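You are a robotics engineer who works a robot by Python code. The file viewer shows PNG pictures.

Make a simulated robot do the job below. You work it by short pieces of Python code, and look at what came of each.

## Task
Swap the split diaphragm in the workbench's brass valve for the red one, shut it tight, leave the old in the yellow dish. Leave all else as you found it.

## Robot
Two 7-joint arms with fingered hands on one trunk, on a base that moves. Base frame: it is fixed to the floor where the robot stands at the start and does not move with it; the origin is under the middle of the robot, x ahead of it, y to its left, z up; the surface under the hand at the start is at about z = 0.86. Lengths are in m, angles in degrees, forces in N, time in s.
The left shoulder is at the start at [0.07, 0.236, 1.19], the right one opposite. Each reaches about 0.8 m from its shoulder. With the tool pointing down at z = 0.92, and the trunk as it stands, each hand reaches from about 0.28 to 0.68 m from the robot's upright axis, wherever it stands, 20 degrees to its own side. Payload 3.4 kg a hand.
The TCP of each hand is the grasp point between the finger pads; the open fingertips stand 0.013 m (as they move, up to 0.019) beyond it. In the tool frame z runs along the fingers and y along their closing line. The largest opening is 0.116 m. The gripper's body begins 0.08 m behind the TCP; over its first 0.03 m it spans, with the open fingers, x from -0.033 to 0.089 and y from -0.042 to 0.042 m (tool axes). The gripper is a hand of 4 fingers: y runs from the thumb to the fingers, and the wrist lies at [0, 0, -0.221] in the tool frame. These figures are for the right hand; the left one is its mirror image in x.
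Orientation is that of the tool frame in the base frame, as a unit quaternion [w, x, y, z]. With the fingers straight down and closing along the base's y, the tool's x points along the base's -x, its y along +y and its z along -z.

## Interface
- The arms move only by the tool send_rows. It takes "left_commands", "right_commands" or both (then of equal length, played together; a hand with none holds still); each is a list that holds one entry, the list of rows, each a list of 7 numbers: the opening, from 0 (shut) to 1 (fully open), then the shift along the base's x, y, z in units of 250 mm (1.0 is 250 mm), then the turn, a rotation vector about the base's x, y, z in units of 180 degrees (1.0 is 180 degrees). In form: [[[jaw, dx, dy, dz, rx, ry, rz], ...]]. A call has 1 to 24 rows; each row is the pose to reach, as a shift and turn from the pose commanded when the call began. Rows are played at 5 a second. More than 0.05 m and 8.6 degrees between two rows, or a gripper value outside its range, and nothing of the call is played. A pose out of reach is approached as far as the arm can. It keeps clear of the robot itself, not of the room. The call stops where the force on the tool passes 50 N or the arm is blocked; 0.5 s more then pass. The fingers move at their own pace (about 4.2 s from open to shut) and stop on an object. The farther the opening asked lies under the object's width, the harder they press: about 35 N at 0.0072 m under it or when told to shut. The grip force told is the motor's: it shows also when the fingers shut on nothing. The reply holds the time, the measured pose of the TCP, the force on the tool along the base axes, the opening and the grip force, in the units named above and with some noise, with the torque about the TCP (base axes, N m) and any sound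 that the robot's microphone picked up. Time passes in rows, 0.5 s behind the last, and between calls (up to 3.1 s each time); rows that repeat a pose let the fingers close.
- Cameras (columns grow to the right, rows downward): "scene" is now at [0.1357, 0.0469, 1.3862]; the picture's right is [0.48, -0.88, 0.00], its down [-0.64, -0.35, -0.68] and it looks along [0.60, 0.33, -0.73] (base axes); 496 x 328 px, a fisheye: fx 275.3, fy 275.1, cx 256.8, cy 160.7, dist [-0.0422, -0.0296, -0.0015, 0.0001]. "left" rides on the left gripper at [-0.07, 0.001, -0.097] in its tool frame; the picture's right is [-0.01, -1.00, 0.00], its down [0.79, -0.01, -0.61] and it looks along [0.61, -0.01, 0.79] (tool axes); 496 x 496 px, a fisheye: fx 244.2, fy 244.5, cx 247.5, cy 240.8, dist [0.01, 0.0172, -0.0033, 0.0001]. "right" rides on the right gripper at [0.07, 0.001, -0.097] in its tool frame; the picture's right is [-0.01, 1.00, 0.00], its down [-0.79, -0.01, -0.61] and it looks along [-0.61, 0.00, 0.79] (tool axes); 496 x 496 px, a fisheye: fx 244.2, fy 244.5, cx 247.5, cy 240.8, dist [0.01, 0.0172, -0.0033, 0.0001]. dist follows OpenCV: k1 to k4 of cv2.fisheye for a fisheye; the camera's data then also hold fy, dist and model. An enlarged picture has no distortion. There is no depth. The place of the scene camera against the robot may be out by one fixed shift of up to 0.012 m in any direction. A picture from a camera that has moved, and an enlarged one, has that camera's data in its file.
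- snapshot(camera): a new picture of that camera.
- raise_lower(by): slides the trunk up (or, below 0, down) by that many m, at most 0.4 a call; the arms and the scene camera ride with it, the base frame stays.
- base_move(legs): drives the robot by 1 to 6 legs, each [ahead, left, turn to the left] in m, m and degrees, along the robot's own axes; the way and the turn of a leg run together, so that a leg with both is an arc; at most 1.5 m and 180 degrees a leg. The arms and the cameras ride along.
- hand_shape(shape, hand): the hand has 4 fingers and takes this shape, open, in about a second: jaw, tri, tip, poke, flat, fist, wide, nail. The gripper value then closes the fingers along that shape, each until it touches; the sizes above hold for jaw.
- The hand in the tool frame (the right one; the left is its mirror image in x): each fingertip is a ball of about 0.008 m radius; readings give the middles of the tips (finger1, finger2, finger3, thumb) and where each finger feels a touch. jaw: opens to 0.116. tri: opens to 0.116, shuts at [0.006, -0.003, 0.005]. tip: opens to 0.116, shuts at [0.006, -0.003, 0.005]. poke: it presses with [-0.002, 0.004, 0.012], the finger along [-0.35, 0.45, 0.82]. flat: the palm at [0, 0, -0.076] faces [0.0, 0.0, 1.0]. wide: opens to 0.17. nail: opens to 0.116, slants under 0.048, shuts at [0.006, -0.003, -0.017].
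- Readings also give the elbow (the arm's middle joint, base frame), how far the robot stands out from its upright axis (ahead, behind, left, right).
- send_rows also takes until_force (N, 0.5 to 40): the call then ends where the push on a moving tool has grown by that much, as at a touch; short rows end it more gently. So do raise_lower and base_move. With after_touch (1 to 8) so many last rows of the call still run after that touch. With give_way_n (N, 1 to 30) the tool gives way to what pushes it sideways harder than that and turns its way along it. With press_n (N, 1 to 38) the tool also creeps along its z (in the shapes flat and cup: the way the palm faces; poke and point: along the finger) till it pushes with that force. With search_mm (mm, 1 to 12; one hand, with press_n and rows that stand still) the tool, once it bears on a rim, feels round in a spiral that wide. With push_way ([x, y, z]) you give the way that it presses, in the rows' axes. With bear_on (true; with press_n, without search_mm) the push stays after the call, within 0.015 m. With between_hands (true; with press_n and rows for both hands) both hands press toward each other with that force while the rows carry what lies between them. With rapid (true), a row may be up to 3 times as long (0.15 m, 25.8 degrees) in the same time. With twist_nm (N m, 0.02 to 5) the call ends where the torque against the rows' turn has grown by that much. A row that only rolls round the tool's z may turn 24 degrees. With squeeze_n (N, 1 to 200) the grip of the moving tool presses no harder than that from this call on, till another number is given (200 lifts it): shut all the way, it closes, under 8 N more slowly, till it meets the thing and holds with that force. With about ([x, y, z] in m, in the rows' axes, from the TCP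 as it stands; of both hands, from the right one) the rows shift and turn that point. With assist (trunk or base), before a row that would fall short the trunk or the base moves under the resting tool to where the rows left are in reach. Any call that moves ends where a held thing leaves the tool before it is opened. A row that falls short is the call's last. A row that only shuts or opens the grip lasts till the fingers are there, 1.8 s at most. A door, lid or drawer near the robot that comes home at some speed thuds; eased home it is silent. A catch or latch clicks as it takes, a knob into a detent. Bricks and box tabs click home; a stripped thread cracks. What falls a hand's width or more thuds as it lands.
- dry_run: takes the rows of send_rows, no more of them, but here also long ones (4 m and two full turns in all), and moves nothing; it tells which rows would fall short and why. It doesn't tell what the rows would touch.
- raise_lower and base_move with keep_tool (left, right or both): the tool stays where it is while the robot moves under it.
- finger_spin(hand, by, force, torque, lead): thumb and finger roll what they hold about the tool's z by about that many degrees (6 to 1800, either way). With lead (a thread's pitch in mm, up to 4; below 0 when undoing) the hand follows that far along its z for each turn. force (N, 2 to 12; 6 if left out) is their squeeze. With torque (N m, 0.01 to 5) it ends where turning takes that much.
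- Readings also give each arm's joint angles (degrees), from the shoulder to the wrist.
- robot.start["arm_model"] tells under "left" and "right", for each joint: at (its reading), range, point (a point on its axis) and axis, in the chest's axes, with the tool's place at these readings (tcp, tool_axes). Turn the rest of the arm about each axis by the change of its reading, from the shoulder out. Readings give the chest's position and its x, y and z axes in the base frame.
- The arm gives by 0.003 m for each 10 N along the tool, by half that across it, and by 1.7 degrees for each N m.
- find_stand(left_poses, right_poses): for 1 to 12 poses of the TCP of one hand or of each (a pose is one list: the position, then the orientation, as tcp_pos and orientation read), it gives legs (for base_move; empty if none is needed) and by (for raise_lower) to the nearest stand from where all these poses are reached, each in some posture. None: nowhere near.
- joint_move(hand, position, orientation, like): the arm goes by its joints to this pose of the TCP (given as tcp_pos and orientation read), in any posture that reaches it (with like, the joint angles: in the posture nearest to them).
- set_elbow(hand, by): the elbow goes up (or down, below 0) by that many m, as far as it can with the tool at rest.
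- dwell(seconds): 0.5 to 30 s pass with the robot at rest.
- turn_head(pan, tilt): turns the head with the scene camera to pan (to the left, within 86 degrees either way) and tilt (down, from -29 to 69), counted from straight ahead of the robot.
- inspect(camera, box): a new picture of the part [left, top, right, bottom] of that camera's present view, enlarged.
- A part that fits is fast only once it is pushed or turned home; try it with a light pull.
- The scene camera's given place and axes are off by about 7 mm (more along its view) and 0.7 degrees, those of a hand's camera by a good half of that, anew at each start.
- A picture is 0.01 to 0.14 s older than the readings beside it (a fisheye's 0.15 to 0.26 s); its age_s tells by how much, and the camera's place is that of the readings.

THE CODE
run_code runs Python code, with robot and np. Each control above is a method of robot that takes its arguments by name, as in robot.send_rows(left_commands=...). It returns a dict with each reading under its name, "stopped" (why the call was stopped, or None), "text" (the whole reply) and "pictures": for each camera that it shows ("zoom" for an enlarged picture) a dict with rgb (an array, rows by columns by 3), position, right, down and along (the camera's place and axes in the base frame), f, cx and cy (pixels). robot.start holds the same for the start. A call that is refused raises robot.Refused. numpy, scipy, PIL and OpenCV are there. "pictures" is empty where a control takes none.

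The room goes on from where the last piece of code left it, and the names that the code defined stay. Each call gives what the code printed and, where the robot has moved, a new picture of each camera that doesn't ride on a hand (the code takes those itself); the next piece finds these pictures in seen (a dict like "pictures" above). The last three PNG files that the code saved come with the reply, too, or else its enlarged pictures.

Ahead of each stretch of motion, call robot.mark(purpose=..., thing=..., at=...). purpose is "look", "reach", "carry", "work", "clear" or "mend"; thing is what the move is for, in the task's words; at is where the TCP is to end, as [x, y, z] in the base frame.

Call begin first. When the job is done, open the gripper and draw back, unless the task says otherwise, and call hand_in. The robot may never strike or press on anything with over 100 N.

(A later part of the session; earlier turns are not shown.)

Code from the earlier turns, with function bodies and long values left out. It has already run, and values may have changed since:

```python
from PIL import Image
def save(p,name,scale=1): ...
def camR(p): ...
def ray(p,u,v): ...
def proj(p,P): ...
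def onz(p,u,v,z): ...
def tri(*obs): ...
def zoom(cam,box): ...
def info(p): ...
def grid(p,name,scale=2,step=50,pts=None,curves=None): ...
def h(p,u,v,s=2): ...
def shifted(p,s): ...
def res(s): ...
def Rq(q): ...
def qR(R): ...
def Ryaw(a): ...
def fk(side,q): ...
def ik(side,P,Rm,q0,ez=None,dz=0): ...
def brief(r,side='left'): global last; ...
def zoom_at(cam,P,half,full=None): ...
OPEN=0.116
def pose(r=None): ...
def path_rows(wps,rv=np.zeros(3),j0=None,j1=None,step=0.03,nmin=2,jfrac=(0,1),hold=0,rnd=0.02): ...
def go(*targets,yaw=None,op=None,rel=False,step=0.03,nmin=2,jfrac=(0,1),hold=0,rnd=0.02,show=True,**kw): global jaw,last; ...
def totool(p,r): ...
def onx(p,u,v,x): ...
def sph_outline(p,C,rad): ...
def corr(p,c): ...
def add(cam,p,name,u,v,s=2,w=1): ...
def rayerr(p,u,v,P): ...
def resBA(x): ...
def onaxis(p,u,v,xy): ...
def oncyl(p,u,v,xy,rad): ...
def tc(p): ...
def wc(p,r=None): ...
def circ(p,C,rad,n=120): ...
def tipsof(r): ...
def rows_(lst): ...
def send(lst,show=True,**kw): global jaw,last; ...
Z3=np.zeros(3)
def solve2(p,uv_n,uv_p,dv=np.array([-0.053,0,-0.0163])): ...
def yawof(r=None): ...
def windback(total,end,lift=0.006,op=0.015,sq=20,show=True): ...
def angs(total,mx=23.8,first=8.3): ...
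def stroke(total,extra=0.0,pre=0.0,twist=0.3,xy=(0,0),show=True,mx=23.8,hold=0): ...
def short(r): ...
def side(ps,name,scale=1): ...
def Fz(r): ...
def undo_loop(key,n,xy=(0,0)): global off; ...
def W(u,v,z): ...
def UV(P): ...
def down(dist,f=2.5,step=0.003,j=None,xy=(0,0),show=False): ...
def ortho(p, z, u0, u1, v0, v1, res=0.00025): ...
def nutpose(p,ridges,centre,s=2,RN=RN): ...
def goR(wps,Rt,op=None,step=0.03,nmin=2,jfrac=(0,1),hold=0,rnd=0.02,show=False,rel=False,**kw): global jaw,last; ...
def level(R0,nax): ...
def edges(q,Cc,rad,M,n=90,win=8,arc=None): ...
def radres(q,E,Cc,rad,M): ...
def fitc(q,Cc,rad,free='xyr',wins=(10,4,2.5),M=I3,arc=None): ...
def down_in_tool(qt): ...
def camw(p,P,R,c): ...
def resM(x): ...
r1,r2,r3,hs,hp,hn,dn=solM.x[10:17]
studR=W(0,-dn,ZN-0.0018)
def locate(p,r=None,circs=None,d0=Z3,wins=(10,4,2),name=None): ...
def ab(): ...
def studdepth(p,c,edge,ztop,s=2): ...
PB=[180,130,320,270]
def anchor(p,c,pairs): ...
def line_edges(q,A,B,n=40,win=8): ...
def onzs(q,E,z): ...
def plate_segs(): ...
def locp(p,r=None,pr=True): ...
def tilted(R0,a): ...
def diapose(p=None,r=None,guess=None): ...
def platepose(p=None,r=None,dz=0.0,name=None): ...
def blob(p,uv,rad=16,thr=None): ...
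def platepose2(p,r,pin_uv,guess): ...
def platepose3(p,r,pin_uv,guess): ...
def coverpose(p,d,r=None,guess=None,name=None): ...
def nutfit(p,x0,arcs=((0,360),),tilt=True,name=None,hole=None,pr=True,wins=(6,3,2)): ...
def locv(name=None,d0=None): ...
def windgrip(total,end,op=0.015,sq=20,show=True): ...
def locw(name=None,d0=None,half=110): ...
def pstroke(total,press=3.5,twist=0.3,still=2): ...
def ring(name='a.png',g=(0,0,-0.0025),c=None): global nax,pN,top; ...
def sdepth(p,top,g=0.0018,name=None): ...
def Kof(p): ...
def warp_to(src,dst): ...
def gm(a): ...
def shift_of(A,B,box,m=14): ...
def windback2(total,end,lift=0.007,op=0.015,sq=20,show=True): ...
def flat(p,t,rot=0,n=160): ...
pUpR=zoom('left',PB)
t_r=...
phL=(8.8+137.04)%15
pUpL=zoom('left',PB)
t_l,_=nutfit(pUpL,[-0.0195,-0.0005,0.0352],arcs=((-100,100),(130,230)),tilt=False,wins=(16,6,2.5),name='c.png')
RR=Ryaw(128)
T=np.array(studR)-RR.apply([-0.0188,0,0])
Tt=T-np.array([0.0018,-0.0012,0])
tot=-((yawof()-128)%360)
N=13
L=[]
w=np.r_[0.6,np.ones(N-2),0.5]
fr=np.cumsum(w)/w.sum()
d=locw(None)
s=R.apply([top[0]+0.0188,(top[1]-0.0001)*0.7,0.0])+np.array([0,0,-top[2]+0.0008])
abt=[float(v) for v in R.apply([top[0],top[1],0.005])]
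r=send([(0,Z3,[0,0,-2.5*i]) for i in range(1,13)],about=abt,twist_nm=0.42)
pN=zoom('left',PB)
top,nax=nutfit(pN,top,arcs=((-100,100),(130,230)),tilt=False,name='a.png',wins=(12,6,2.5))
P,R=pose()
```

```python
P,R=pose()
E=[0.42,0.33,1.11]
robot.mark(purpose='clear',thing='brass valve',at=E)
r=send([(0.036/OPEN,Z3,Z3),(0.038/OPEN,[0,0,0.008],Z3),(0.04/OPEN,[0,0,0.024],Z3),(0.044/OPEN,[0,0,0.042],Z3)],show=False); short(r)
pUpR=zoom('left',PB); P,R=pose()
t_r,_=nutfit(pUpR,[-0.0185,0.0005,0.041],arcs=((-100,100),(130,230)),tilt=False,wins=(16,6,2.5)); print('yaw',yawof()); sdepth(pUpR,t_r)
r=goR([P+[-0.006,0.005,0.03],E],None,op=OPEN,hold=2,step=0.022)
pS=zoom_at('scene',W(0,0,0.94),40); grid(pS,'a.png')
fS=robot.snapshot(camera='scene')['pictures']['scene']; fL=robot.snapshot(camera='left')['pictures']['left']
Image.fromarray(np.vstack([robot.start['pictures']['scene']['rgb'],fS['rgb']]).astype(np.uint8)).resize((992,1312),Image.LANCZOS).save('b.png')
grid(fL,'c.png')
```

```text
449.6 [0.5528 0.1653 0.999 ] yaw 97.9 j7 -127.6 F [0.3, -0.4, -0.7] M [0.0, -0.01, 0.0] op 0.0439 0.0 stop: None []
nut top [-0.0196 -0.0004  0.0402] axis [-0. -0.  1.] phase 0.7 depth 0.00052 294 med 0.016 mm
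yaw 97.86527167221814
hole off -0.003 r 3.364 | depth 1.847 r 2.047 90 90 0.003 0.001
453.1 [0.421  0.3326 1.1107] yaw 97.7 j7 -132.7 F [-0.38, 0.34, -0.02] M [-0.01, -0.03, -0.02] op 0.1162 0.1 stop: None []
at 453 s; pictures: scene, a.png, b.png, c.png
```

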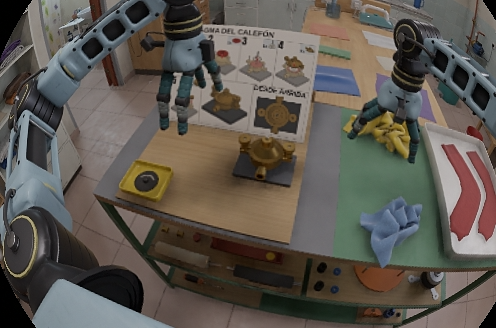

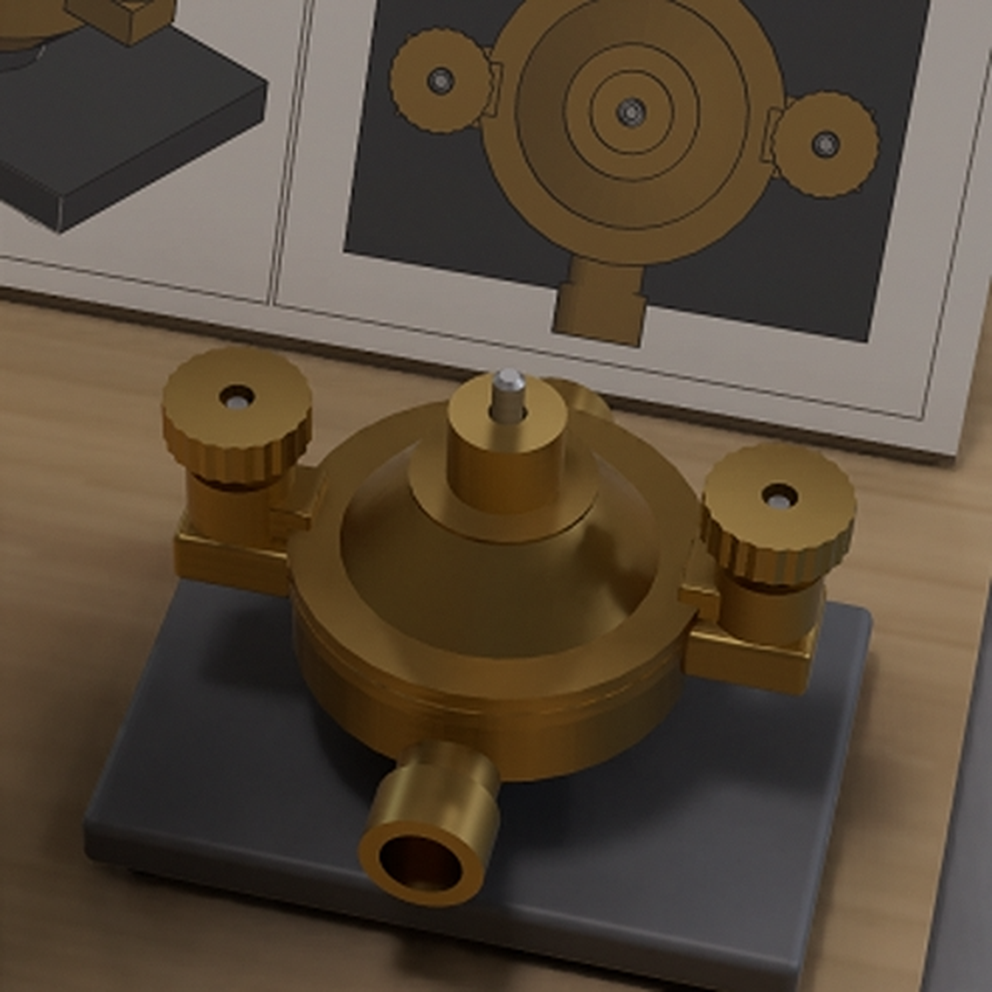

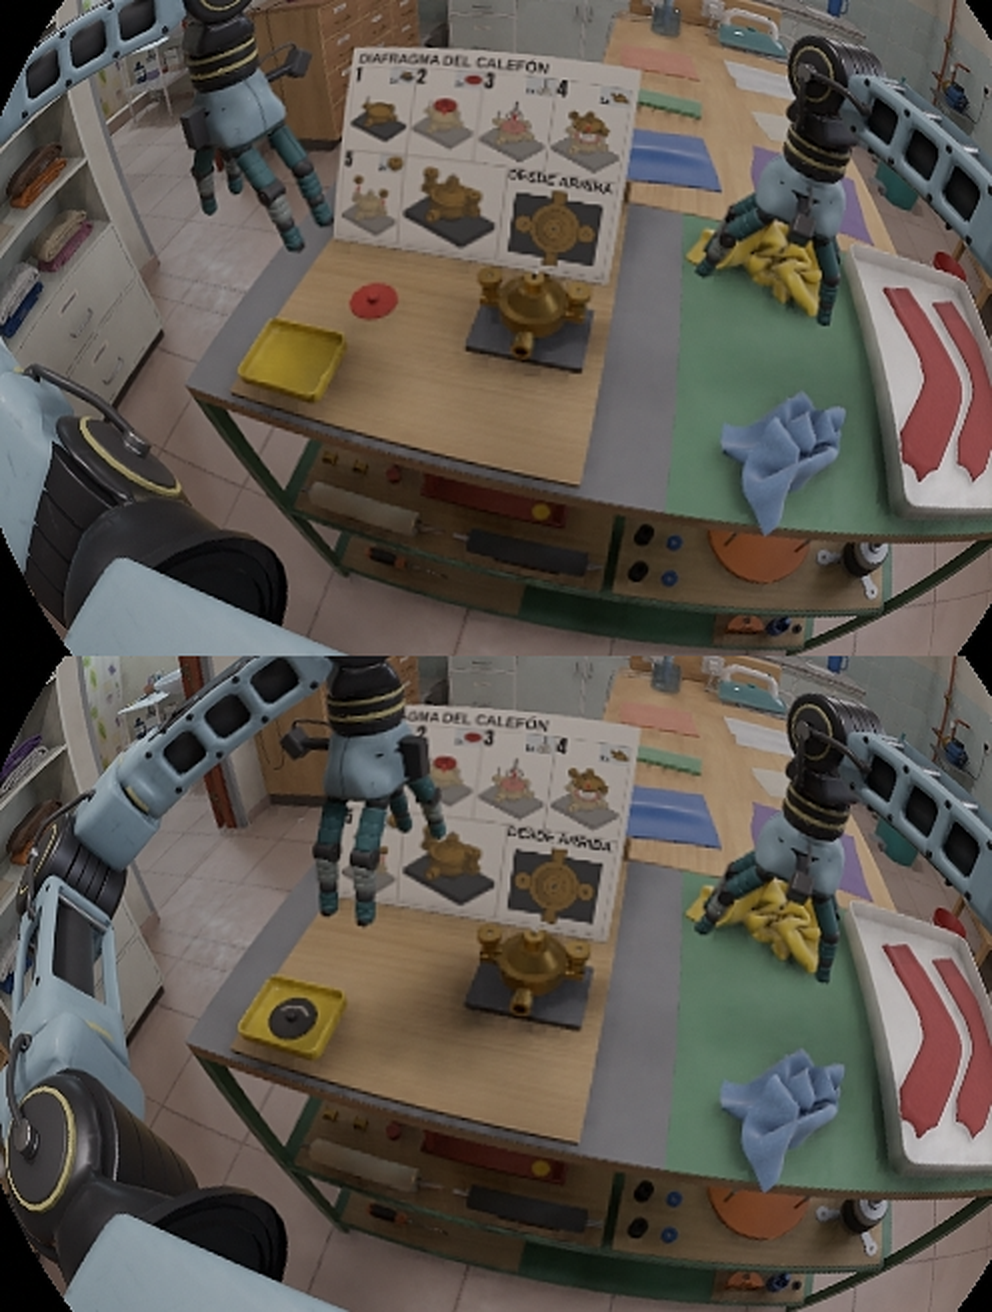

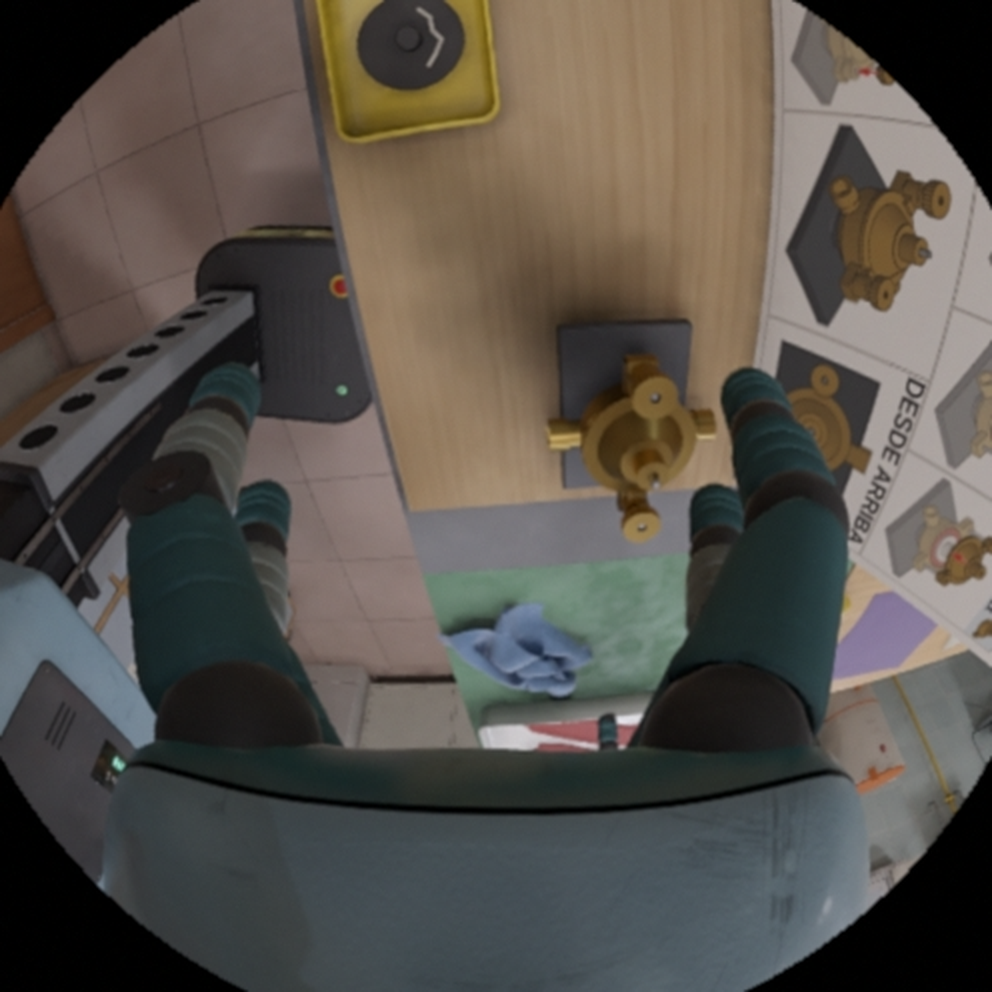

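Request:
hand_in()

```text
Handed in.
```

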